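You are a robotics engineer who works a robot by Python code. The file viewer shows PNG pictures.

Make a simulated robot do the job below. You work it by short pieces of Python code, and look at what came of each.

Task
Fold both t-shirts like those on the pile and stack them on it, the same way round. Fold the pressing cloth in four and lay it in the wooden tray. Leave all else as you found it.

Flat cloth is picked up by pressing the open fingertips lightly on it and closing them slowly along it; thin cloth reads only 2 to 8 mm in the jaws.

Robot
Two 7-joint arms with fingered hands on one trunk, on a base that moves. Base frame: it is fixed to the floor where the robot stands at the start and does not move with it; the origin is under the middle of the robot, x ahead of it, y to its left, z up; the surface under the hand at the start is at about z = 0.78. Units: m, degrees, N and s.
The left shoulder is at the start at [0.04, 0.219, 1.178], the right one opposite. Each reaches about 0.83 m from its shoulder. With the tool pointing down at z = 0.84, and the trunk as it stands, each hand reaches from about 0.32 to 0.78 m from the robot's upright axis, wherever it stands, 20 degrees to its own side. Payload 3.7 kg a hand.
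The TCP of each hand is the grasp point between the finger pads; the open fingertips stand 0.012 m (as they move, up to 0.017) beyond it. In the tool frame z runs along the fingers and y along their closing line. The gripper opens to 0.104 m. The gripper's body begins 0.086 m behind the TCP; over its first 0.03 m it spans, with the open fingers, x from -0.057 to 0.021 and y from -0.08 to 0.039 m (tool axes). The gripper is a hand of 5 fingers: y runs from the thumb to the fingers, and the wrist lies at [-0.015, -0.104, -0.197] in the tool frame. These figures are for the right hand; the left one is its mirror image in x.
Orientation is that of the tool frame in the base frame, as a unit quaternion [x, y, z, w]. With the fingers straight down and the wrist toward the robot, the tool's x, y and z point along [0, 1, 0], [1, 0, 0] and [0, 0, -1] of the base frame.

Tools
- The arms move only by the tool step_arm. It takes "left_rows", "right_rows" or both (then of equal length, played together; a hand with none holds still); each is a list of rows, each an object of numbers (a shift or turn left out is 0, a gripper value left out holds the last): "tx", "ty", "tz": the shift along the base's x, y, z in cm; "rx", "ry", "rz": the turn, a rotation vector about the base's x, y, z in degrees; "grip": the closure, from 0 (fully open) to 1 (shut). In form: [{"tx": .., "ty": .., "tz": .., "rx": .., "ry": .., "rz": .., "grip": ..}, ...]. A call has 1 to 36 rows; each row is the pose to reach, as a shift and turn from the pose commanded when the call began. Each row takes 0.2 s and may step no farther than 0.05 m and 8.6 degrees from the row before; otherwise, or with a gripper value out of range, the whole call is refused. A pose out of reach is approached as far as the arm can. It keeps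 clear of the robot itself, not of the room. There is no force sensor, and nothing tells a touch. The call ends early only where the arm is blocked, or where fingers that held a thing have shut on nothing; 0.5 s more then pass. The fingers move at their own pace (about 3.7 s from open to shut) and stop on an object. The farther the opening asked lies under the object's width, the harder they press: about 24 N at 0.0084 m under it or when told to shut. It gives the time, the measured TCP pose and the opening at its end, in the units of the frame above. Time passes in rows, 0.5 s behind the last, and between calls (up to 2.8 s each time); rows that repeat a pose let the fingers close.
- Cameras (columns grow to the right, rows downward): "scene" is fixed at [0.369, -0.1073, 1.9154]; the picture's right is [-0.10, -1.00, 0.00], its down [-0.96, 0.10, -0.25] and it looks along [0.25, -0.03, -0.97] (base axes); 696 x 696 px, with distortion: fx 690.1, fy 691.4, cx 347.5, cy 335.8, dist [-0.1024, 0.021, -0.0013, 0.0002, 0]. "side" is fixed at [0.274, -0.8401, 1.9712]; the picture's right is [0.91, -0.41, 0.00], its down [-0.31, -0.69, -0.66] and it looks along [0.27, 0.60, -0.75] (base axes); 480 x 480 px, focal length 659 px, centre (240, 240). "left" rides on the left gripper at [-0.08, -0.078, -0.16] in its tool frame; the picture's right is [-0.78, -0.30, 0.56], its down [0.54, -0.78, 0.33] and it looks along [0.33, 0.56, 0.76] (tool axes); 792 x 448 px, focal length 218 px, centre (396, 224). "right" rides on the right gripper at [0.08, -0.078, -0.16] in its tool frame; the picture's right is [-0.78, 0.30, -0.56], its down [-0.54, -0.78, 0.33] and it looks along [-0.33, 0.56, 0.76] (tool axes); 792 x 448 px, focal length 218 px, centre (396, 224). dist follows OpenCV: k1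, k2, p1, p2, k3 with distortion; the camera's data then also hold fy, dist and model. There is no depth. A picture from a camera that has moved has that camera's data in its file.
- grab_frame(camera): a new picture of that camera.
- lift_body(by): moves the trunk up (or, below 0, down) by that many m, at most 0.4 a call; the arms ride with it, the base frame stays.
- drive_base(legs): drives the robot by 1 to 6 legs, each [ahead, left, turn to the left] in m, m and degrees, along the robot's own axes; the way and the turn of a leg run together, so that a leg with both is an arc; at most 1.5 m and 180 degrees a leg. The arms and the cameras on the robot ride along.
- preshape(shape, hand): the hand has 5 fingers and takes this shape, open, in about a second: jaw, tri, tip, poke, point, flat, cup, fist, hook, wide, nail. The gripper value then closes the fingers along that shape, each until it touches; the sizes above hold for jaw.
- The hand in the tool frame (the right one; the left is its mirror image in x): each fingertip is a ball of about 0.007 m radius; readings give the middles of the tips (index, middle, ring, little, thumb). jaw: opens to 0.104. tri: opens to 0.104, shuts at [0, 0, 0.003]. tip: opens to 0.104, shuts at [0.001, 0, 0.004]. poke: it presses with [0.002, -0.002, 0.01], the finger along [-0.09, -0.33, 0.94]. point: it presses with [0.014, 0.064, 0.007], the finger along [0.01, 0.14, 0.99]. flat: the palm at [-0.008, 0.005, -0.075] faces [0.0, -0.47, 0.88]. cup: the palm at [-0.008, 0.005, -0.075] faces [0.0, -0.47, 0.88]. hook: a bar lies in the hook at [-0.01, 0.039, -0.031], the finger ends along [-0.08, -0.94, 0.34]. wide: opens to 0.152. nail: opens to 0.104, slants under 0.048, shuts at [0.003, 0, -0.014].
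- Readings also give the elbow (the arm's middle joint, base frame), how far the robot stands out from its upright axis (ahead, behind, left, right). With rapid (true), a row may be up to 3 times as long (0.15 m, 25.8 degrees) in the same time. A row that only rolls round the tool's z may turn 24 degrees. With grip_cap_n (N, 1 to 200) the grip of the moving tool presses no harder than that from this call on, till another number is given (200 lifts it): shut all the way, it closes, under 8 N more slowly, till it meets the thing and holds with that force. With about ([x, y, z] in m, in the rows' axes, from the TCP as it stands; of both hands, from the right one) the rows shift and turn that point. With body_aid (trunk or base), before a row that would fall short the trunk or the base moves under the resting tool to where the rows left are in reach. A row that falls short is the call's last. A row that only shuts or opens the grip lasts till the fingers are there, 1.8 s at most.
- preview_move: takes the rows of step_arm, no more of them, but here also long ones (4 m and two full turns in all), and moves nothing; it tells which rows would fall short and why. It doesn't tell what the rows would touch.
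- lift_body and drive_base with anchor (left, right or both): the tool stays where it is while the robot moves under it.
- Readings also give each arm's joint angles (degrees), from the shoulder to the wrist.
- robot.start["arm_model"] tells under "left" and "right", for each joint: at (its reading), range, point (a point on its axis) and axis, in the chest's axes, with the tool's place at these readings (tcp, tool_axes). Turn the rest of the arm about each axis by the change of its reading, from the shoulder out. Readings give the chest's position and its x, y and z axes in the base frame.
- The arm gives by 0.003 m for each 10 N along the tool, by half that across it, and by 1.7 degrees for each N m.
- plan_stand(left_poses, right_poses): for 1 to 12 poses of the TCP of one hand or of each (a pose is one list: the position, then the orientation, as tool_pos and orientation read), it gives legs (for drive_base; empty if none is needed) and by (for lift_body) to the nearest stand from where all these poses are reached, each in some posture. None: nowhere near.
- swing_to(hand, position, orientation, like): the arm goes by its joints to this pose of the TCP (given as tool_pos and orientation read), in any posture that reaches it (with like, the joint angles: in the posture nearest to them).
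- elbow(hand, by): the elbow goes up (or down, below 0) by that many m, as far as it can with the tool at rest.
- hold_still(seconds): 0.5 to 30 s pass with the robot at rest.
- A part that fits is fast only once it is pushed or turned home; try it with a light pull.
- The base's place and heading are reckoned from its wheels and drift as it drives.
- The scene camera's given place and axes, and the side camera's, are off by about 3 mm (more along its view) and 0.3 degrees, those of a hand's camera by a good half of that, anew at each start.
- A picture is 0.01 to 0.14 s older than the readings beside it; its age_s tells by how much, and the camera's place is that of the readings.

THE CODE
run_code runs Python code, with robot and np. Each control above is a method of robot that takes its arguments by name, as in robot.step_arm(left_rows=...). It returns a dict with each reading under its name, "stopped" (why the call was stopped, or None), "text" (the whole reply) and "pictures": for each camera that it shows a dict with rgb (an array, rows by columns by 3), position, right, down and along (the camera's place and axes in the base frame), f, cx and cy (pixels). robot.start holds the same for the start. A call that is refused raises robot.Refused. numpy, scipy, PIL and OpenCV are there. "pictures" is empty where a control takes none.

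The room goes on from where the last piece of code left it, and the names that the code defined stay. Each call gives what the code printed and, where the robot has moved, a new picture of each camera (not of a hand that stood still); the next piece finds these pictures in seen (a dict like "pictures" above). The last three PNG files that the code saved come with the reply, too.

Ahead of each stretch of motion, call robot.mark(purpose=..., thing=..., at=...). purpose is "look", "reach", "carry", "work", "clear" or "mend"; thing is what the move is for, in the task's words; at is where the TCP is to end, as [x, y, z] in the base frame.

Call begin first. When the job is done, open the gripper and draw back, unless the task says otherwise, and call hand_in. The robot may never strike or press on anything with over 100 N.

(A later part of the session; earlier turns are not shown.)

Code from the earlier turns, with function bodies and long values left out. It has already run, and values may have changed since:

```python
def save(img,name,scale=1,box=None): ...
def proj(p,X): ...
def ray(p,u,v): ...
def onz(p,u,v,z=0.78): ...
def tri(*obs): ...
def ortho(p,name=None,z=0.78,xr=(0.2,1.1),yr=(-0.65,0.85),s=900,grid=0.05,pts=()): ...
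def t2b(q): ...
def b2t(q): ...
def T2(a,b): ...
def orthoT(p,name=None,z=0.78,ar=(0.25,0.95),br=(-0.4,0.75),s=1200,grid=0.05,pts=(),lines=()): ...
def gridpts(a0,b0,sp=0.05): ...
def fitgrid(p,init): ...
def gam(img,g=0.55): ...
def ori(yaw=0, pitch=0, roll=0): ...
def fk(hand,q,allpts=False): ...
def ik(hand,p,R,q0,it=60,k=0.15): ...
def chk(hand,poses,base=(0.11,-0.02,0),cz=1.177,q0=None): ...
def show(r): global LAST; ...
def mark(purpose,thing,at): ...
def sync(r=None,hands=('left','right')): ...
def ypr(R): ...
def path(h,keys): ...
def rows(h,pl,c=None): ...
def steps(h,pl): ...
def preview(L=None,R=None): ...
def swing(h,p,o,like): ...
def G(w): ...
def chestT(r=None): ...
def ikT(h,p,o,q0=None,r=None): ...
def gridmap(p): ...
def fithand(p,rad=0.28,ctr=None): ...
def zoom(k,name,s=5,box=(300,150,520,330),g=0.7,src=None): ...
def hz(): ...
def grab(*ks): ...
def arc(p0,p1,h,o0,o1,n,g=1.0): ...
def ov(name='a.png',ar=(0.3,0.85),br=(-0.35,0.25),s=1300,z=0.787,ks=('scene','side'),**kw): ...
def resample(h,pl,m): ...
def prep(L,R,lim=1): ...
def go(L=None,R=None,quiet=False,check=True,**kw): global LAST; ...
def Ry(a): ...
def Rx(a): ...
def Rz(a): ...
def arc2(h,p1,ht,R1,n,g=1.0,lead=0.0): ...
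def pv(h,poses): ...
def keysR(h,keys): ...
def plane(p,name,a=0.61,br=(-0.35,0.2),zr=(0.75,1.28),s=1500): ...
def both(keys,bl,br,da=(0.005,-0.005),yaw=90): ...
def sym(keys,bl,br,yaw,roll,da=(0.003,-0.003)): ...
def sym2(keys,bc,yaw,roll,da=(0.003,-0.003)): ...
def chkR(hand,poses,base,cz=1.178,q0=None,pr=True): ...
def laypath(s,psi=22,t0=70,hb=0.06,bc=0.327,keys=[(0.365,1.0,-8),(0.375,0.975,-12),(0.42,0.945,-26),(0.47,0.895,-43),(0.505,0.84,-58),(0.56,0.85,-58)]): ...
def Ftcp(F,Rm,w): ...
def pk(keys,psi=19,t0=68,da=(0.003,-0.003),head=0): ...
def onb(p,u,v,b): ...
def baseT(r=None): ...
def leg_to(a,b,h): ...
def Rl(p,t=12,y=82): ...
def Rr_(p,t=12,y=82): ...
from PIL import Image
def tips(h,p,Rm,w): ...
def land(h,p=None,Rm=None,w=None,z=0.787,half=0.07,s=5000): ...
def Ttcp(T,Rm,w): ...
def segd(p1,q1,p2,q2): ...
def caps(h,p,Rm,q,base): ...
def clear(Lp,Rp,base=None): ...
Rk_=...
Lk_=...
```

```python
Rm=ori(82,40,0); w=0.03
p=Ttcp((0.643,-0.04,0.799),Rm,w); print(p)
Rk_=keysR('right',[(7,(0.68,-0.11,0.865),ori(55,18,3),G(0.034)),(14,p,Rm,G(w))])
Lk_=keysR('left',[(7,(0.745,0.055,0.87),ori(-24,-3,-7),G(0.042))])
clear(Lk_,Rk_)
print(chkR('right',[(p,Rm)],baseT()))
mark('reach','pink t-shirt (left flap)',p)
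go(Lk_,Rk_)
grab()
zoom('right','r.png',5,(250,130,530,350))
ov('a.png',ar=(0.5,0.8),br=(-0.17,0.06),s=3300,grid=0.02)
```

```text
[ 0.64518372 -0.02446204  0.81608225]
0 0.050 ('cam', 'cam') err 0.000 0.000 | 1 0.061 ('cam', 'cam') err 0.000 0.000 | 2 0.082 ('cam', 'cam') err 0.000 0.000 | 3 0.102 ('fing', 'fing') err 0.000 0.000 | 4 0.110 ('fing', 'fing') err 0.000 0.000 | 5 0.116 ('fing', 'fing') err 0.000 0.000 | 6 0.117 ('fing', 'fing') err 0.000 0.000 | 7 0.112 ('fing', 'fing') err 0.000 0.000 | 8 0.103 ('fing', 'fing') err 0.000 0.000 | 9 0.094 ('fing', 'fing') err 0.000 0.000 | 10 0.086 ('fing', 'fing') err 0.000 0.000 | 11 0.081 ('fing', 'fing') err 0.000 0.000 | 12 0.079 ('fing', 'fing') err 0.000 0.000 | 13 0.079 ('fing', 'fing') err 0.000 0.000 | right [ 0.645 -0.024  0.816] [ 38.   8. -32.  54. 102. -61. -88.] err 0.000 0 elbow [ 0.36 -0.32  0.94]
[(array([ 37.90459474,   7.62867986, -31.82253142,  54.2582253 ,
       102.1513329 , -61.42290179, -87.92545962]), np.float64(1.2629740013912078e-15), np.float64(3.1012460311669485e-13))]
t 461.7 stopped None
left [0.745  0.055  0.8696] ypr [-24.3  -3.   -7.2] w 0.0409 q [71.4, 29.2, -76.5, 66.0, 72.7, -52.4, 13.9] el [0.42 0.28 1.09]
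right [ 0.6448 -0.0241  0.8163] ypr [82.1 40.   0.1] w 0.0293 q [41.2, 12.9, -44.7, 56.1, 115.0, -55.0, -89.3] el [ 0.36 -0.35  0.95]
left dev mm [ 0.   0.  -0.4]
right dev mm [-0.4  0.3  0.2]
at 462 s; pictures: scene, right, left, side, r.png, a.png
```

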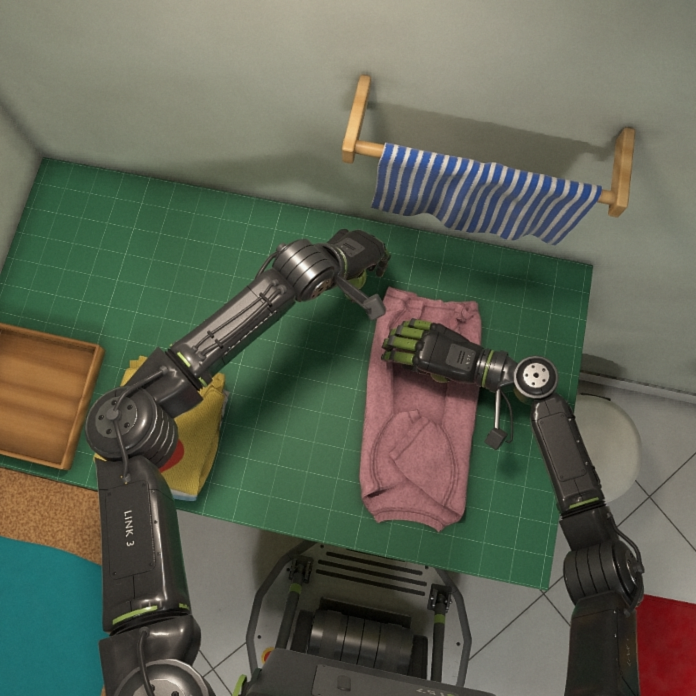

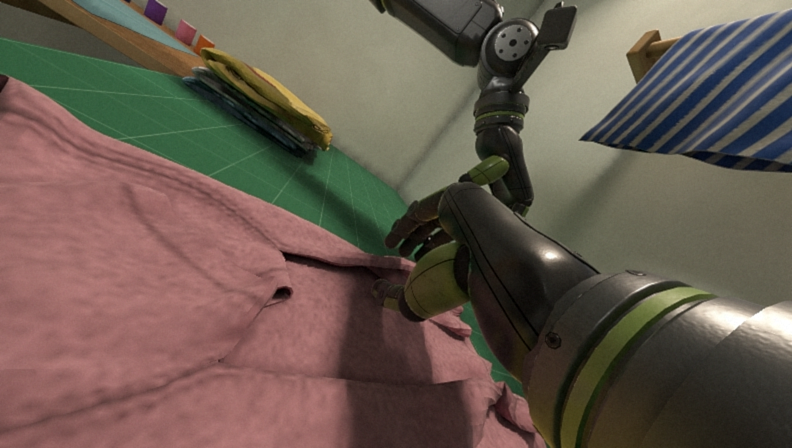

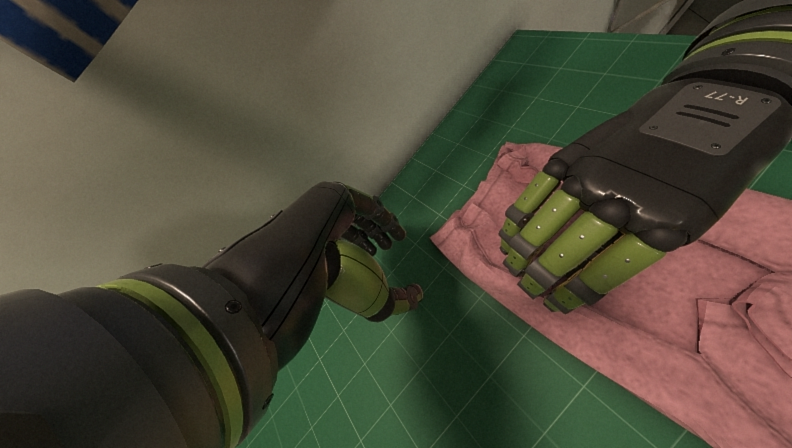

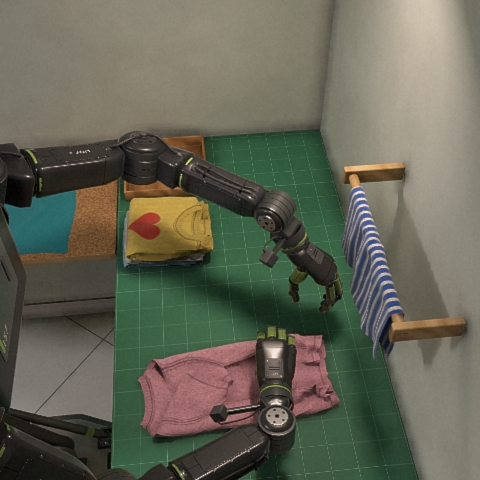

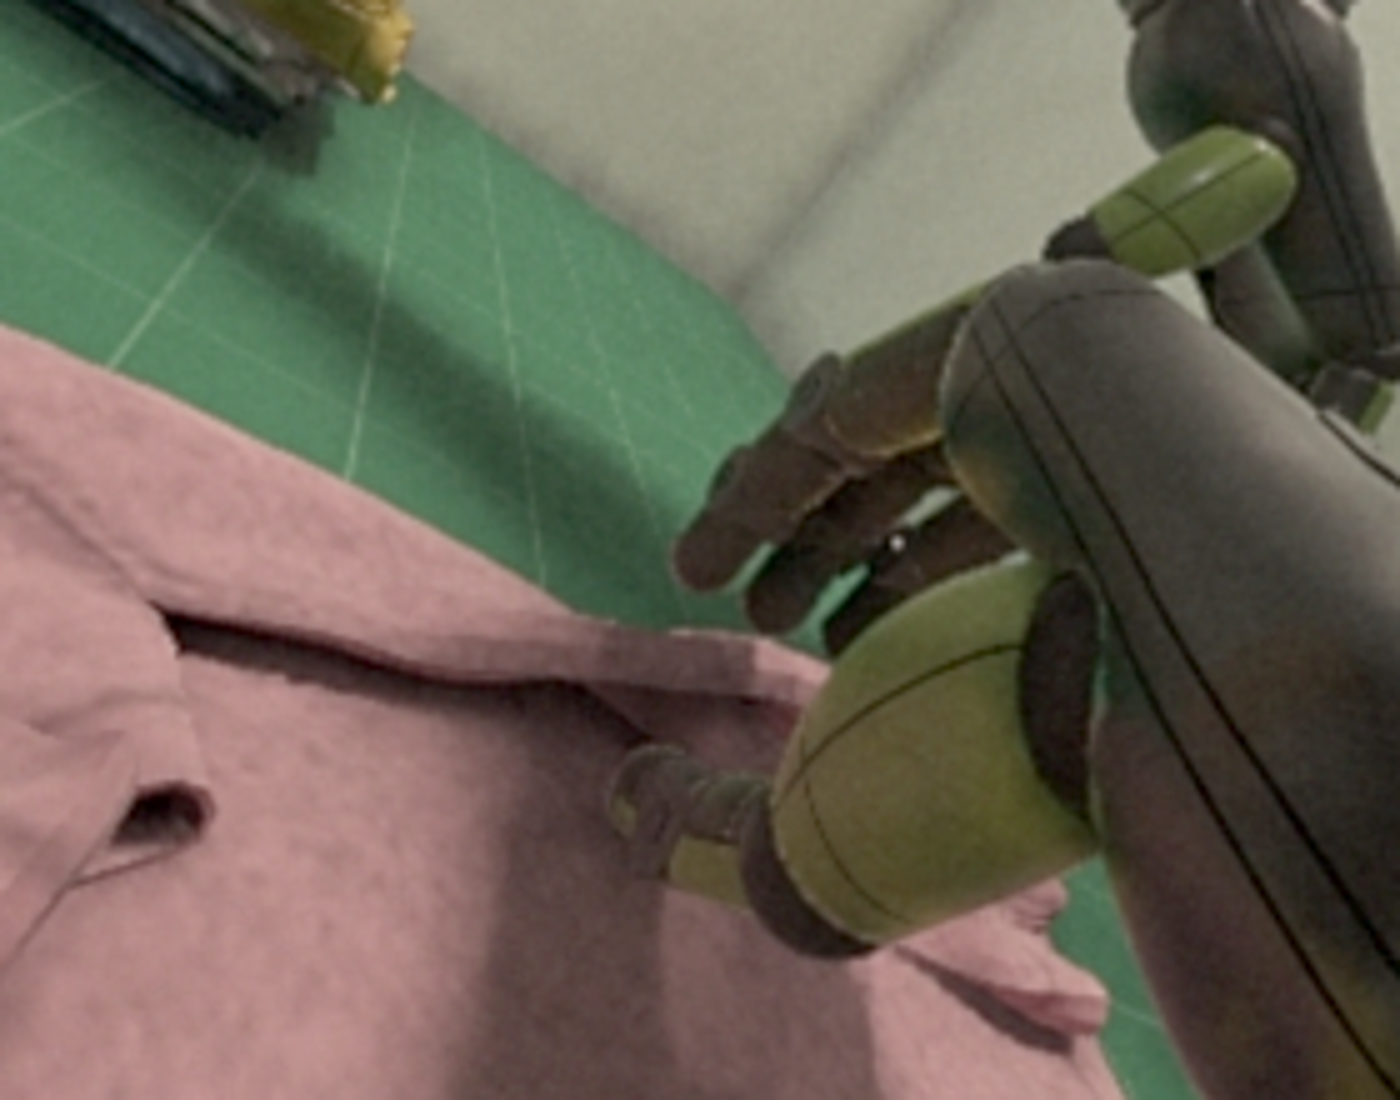

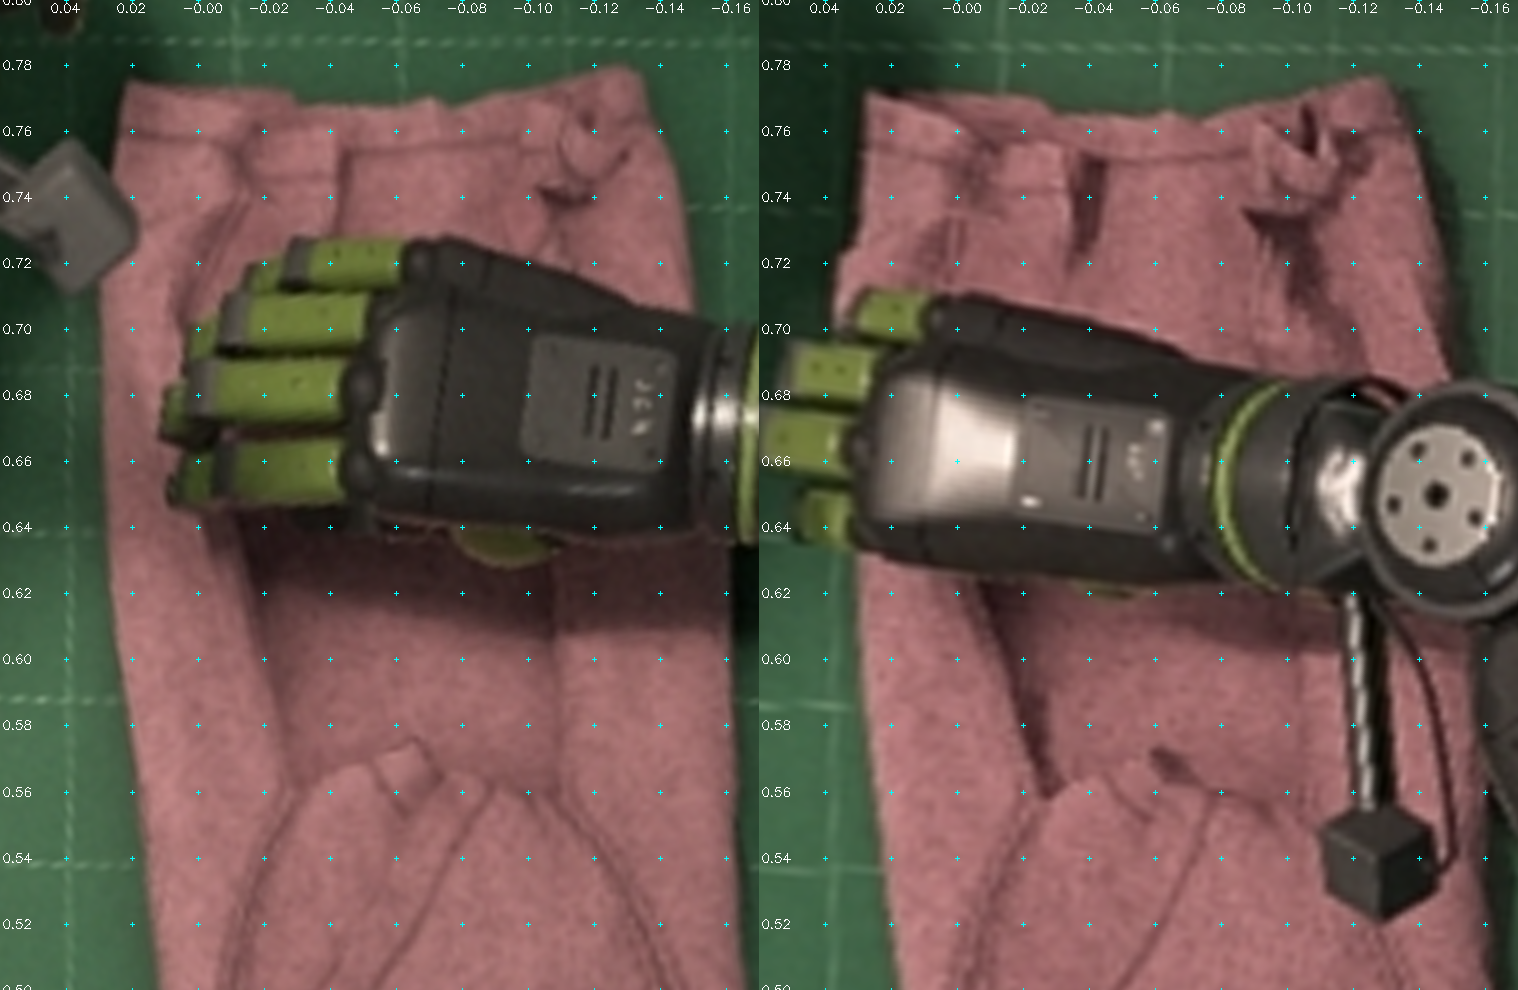

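```python
pr=seen['right']
n_=np.array([-0.2,0.98,0]); q0=np.array([0.64,-0.016,0])
for uv in [(330,264),(345,267),(345,258),(362,266),(362,258),(378,268),(378,259),(395,270),(395,260)]:
    o,d=ray(pr,*uv); o=b2t(o); d=b2t(d)
    t=(q0-o)@n_/(d@n_); print(uv,(o+d*t).round(4))
print(b2t(onz(pr,*[355,275],z=0.787)), b2t(onz(pr,*[310,267],z=0.787)))
print(fithand(pr))
```

```text
(330, 264) [ 0.5994 -0.0243  0.7925]
(345, 267) [ 0.6126 -0.0216  0.7939]
(345, 258) [ 0.6071 -0.0227  0.8023]
(362, 266) [ 0.626  -0.0189  0.8001]
(362, 258) [ 0.6206 -0.02    0.8076]
(378, 268) [ 0.6419 -0.0156  0.8034]
(378, 259) [ 0.635  -0.017   0.8122]
(395, 270) [ 0.6605 -0.0118  0.8075]
(395, 260) [ 0.6517 -0.0136  0.8175]
[ 0.6279512  -0.01572531  0.787     ] [ 0.58584303 -0.03041068  0.787     ]
(array([-0.0682,  0.656 , -1.4252,  0.7491,  0.0243, -0.0163]), -1.7)
at 462 s; pictures: none, as the robot has not moved
```

```python
Rm=ori(82,40,0); T=np.array([0.64,-0.003,0.7965])
mark('work','pink t-shirt (narrow the left fold)',Ttcp(T+[0,-0.033,0.003],Rm,0.004))
Rk_=keysR('right',[(2,Ttcp((0.64,-0.03,0.7955),Rm,0.03),Rm,G(0.03)),(5,Ttcp(T,Rm,0.03),Rm,G(0.03)),(6,Ttcp(T,Rm,0.029),Rm,G(0.026)),(12,Ttcp(T,Rm,0.004),Rm,1.0),(14,Ttcp(T,Rm,0.004),Rm,1.0),(21,Ttcp(T+[0.002,-0.033,0.003],Rm,0.004),Rm,1.0)])
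go(None,Rk_,grip_cap_n=10)
grab()
zoom('right','r.png',5,(250,130,530,350))
ov('a.png',ar=(0.33,0.85),br=(-0.25,0.12),s=1900)
```

```text
t 466.7 stopped None
left [0.745  0.0551 0.8696] ypr [-24.3  -3.   -7.2] w 0.0409 q [71.5, 29.3, -76.5, 66.1, 72.8, -52.5, 14.0] el [0.42 0.28 1.09]
right [ 0.6426 -0.0301  0.8077] ypr [82.  40.   0.3] w 0.0043 q [40.8, 13.4, -45.0, 55.5, 116.1, -55.3, -90.9] el [ 0.36 -0.35  0.95]
right dev mm [-0.2  0.3 -0.5]
at 467 s; pictures: scene, right, side, r.png, a.png
```

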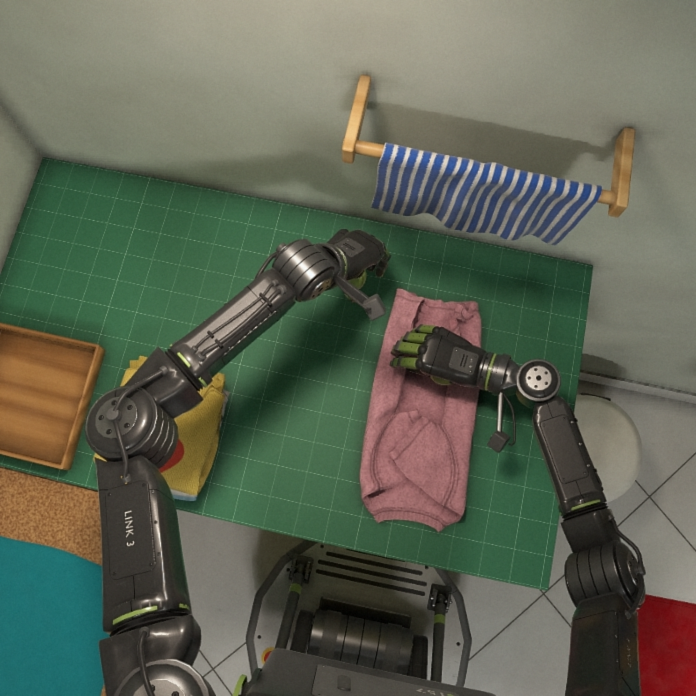

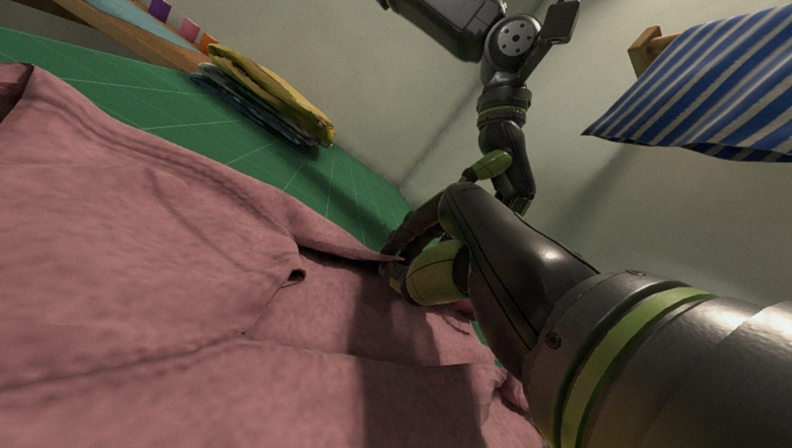

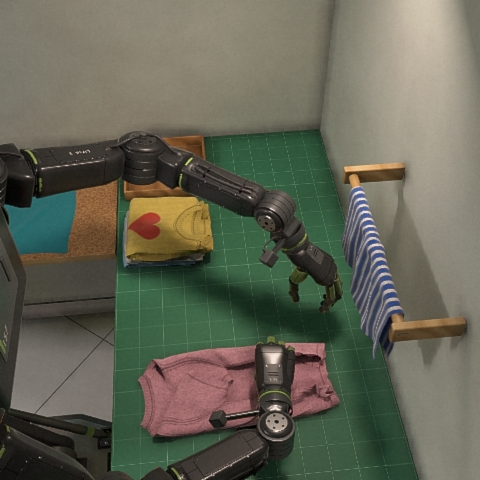

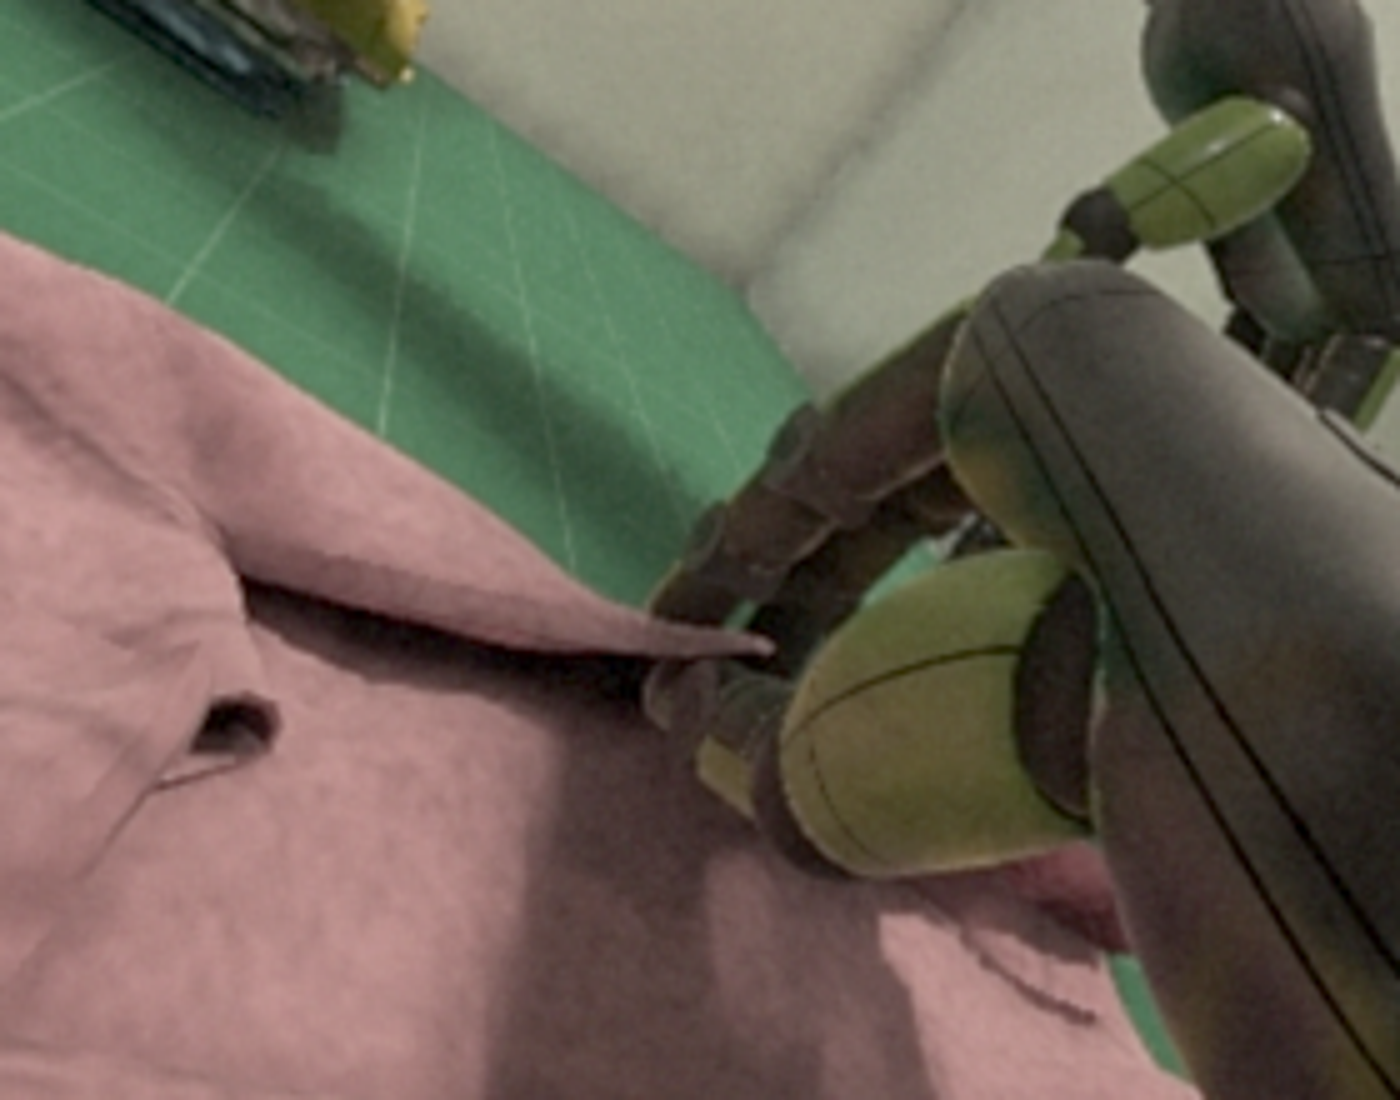

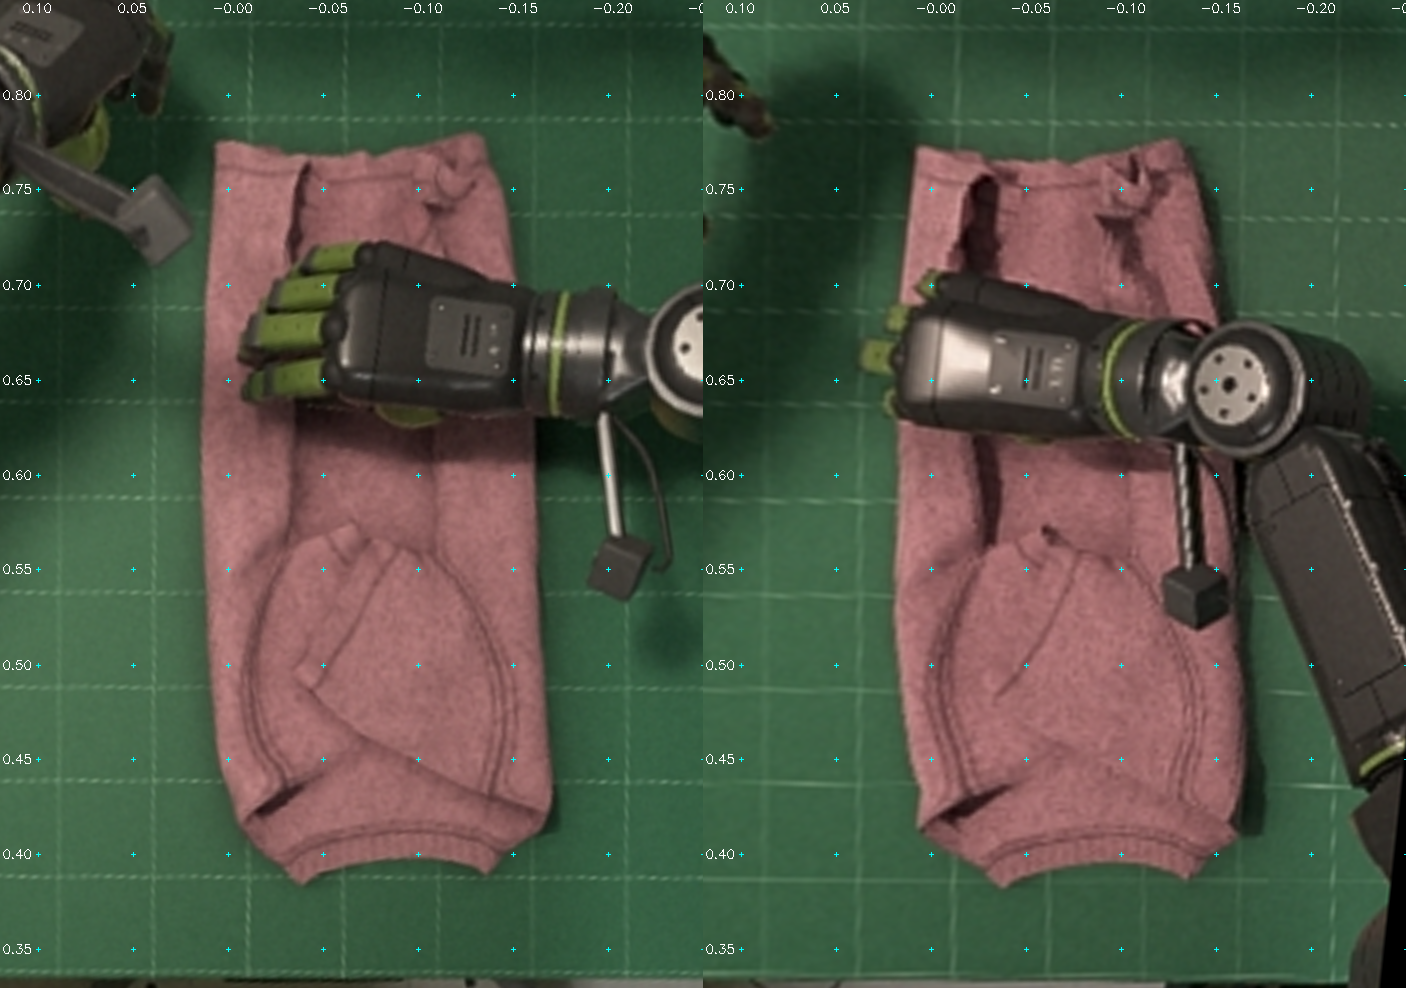

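```python
mark('clear','pink t-shirt',(0.645,-0.07,0.82))
Rm=ori(82,40,0); T=np.array([0.642,-0.036,0.7965])
Rk_=keysR('right',[(4,Ttcp(T,Rm,0.018),Rm,G(0.018)),(8,Ttcp(T+[-0.003,-0.034,0.004],Rm,0.022),Rm,G(0.024))])
go(None,Rk_,quiet=True,grip_cap_n=10)
mark('reach','pink t-shirt (hem)',(0.753,-0.068,0.825))
bc=-0.072
Rk_=keysR('right',[(5,(0.675,-0.10,0.855),ori(62,22,3),G(0.034)),(15,(0.751,bc-0.053,0.828),ori(24,-1,7),G(0.042))])
Lk_=keysR('left',[(6,(0.747,0.045,0.868),ori(-24,-3,-7),G(0.042)),(15,(0.753,bc+0.053,0.828),ori(-24,-1,-7),G(0.042))])
clear(Lk_,Rk_)
go(Lk_,Rk_)
grab()
ov('a.png',ar=(0.33,0.85),br=(-0.25,0.12),s=1900)
Image.fromarray(np.hstack([land('left',z=0.792),land('right',z=0.792)])).save('t.png')
```

```text
0 0.102 ('fing', 'fing') err 0.000 0.000 | 1 0.102 ('fing', 'fing') err 0.000 0.000 | 2 0.103 ('fing', 'fing') err 0.000 0.000 | 3 0.104 ('fing', 'fing') err 0.000 0.000 | 4 0.105 ('fing', 'fing') err 0.000 0.000 | 5 0.103 ('fing', 'fing') err 0.000 0.000 | 6 0.099 ('fing', 'fing') err 0.000 0.000 | 7 0.093 ('fing', 'fing') err 0.000 0.000 | 8 0.085 ('fing', 'fing') err 0.000 0.000 | 9 0.076 ('fing', 'fing') err 0.000 0.000 | 10 0.065 ('cam', 'cam') err 0.000 0.000 | 11 0.044 ('cam', 'cam') err 0.000 0.000 | 12 0.027 ('cam', 'cam') err 0.000 0.000 | 13 0.017 ('cam', 'cam') err 0.000 0.000 | 14 0.014 ('cam', 'cam') err 0.000 0.000 | t 472.5 stopped None
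left [ 0.753  -0.0194  0.8268] ypr [-23.8  -1.2  -7. ] w 0.0409 q [68.2, 18.1, -78.1, 58.1, 64.9, -46.8, 19.9] el [0.44 0.23 1.07]
right [ 0.751  -0.1254  0.828 ] ypr [23.9 -1.   7.3] w 0.0407 q [63.7, 16.8, -68.5, 58.7, 58.6, -50.9, 17.3] el [ 0.43 -0.37  1.05]
left dev mm [ 0.  -0.4 -1.2]
right dev mm [-0.  -0.4 -0. ]
left [[0.776, -0.036, 0.824], [0.783, -0.021, 0.822], [0.789, -0.006, 0.824], [0.726, -0.008, 0.826]]
right [[0.774, -0.108, 0.824], [0.781, -0.123, 0.822], [0.787, -0.138, 0.824], [0.724, -0.136, 0.826]]
at 472 s; pictures: scene, right, left, side, a.png, t.png
```

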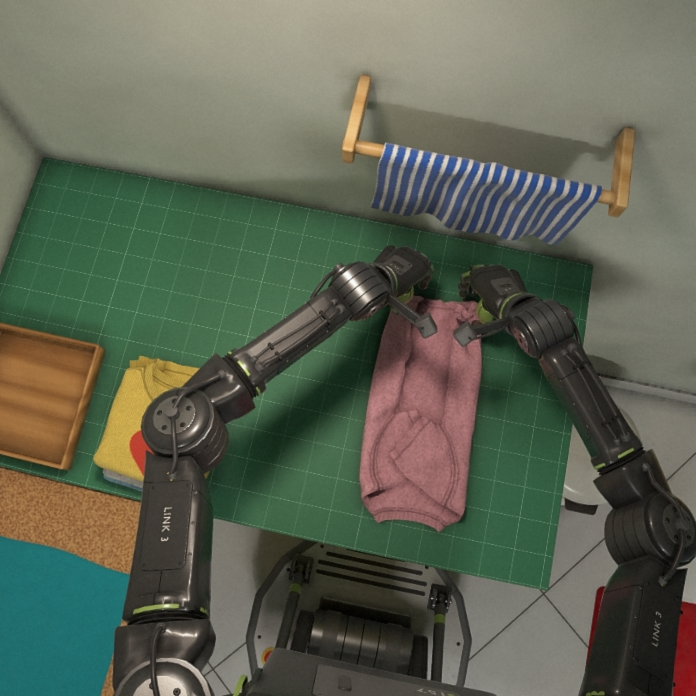

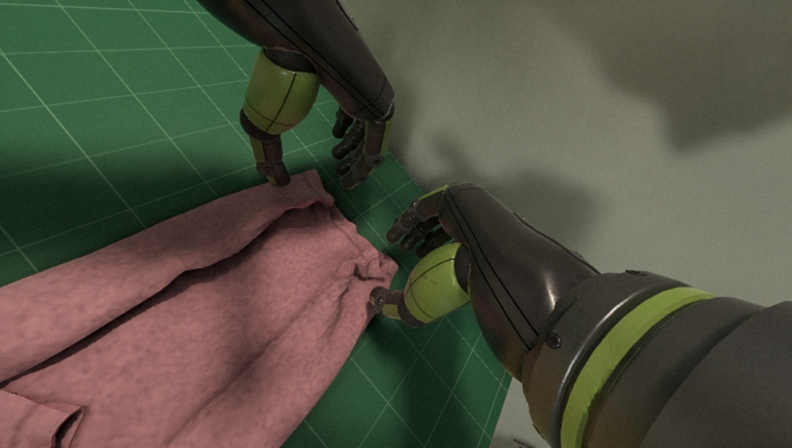

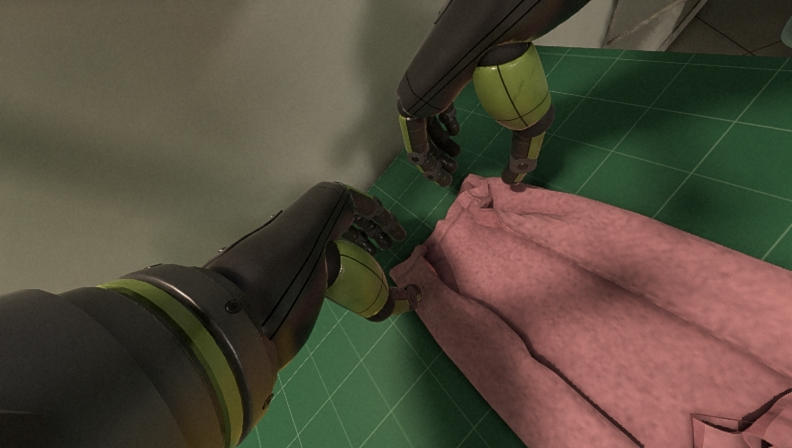

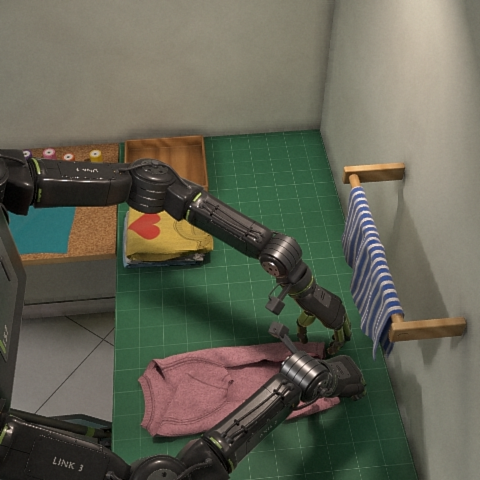

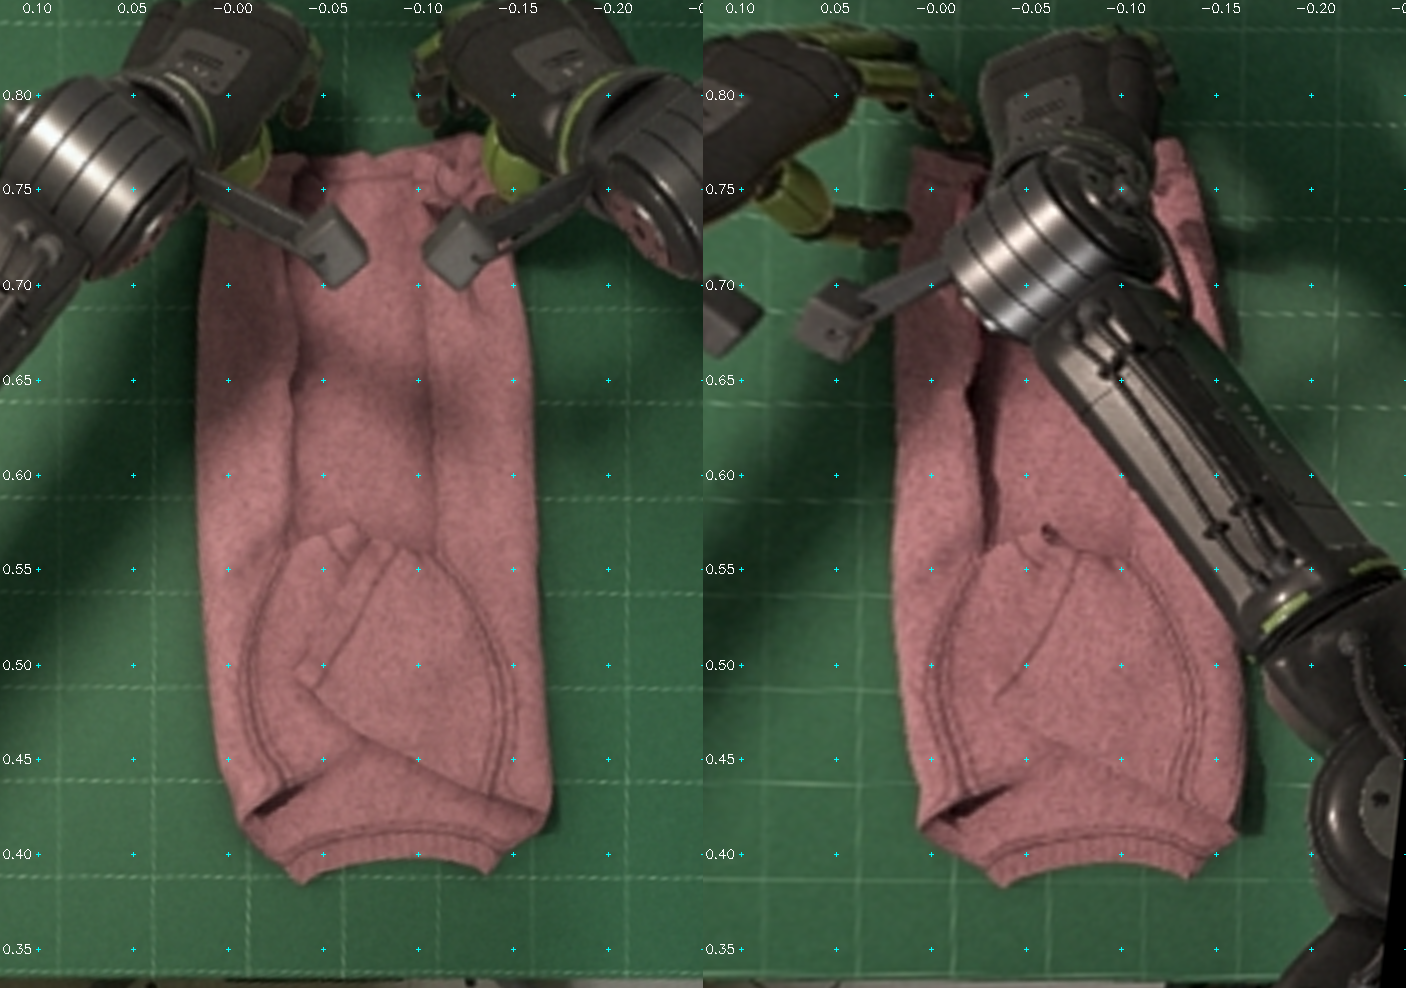

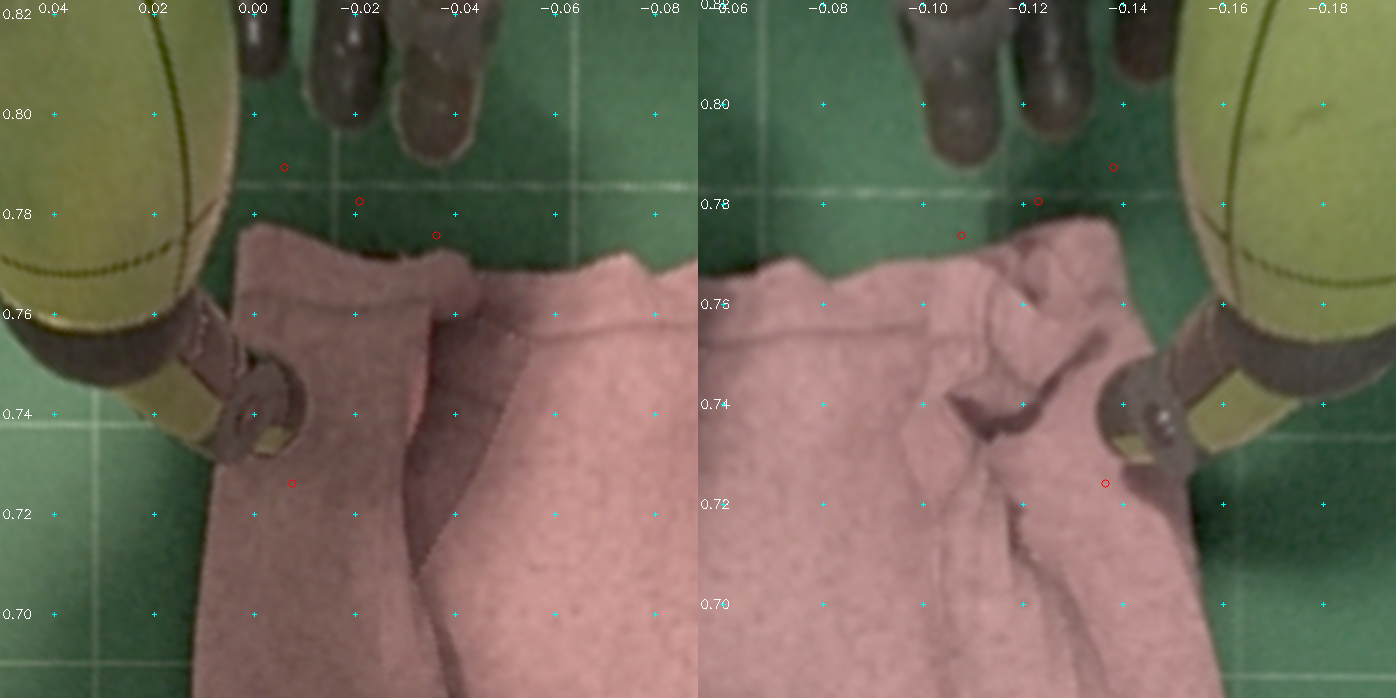

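```python
mark('reach','pink t-shirt (hem)',(0.738,-0.072,0.7935))
def hem(h,s,a0):
    b=bc+s*0.053
    return keysR(h,[(4,(a0,b,0.7945),ori(-s*24,-3,-s*7),G(0.042)),(5,(a0,b,0.7935),ori(-s*24,-3,-s*7),G(0.042)),(14,(a0-0.012,b+s*0.003,0.7935),ori(-s*24,-7,-s*7),1.0),(16,(a0-0.012,b+s*0.003,0.7935),ori(-s*24,-7,-s*7),1.0)])
go(hem('left',1,0.749),hem('right',-1,0.747),grip_cap_n=10)
grab()
hz()
```

```text
t 476.1 stopped None
left [ 0.7386 -0.0181  0.7967] ypr [-24.1  -6.4  -6.8] w 0.0175 q [66.5, 15.4, -78.3, 53.3, 66.7, -49.3, 16.8] el [0.44 0.21 1.06]
right [ 0.7361 -0.1268  0.7959] ypr [24.  -6.6  7. ] w 0.012 q [62.5, 13.9, -68.9, 53.2, 60.2, -53.3, 14.5] el [ 0.43 -0.35  1.04]
left dev mm [ 1.6 -2.1  3.2]
right dev mm [1.1 1.2 2.4]
at 476 s; pictures: scene, right, left, side, h.png
```

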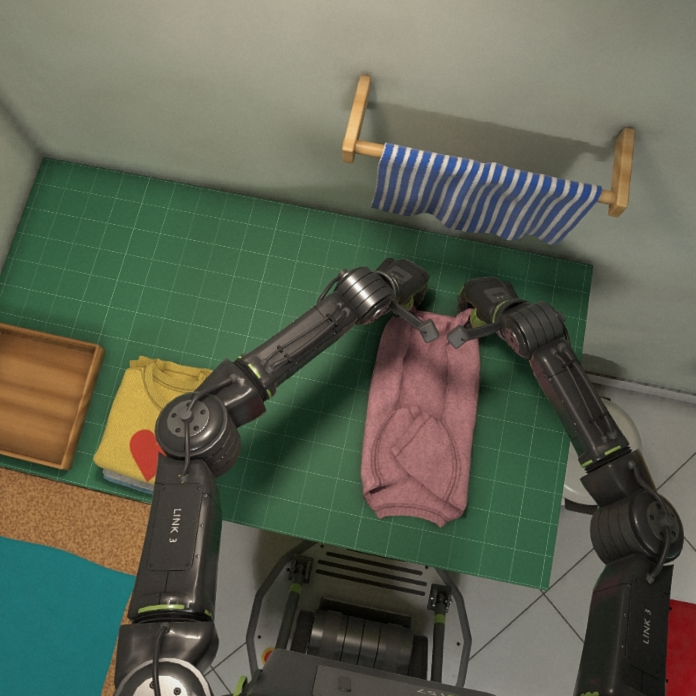

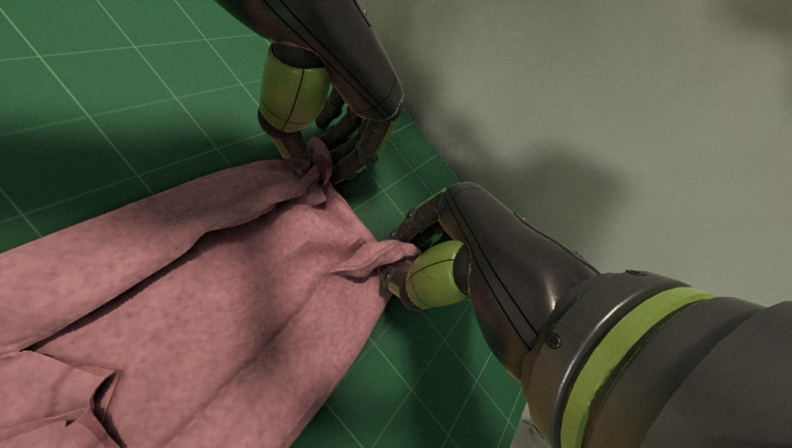

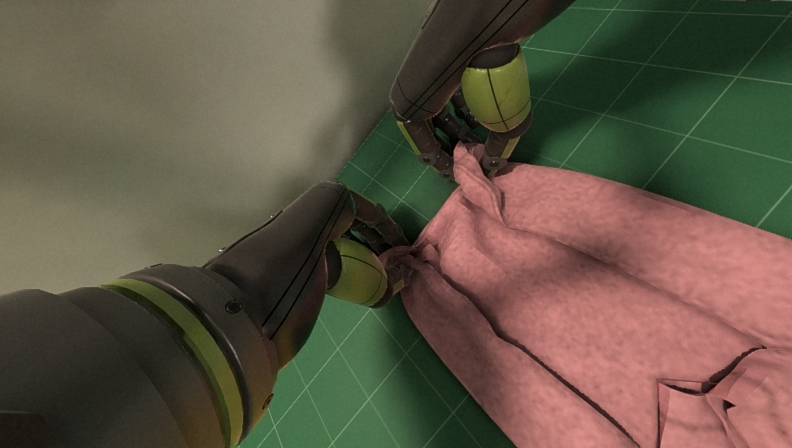

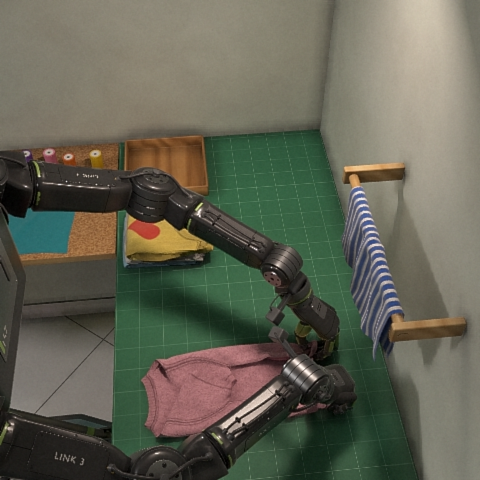

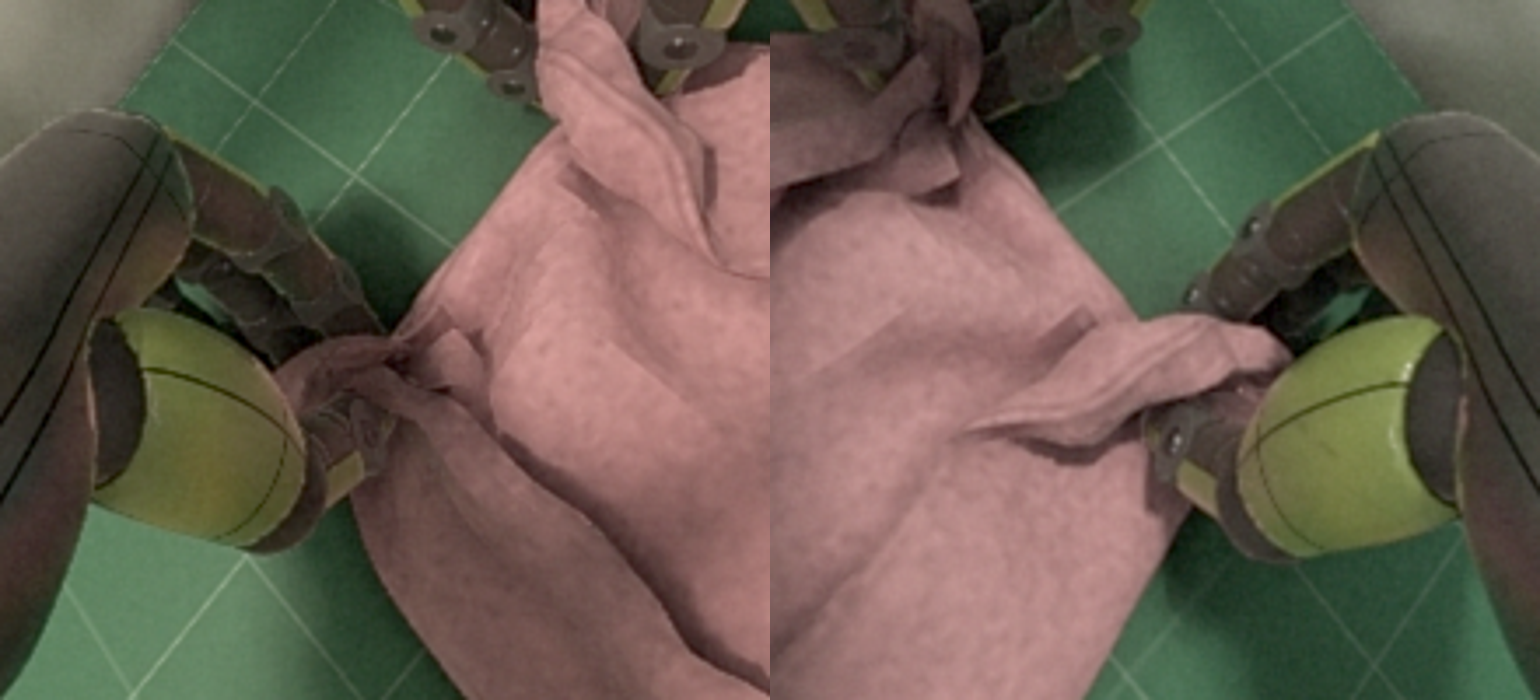

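```python
mark('work','pink t-shirt (fold hem to neck)',(0.46,-0.086,0.815))
Lk_=keysR('left',[(4,(0.727,bc+0.056,0.828),ori(-24,-2,-7)),(9,(0.683,bc+0.056,0.868),ori(-24,6,-7))])
Rk_=keysR('right',[(4,(0.725,bc-0.056,0.828),ori(24,-2,7)),(9,(0.681,bc-0.056,0.868),ori(24,6,7))])
r=go(Lk_,Rk_,grip_cap_n=10)
assert r['left_width']>0.003 and r['right_width']>0.003
print(baseT(), leg_to(-0.07,-0.085,0))
r=robot.drive_base(legs=[leg_to(-0.07,-0.085,0)]); show(r); sync(r); print(baseT())
grab()
ov('a.png',ar=(0.33,0.85),br=(-0.25,0.12),s=1900)
hz()
```

```text
t 478.4 stopped None
left [ 0.6834 -0.0163  0.8675] ypr [-23.8   6.   -7.2] w 0.0046 q [65.7, 33.0, -78.2, 90.7, 48.1, -49.3, 42.5] el [0.4  0.3  1.07]
right [ 0.681  -0.1288  0.8678] ypr [23.9  5.8  6.8] w 0.0083 q [58.6, 30.7, -67.9, 91.0, 45.0, -54.9, 37.0] el [ 0.39 -0.44  1.04]
left dev mm [ 0.4 -0.3 -0.5]
right dev mm [-0.  -0.8 -0.2]
[ 0.11011063 -0.07465687  0.        ] [-0.1801, -0.0103, 0.0]
t 480.6 stopped None
left [ 0.507  -0.0273  0.8675] ypr [-24.    6.   -7.2] w 0.0045 q [65.7, 33.0, -78.2, 90.6, 48.2, -49.3, 42.5] el [0.23 0.29 1.07]
right [ 0.5047 -0.1397  0.8679] ypr [23.8  5.8  6.8] w 0.0083 q [58.7, 30.7, -67.9, 90.9, 45.1, -54.8, 36.9] el [ 0.22 -0.45  1.04]
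[-0.06650838 -0.08137282 -0.4       ]
at 481 s; pictures: scene, right, left, side, a.png, h.png
```

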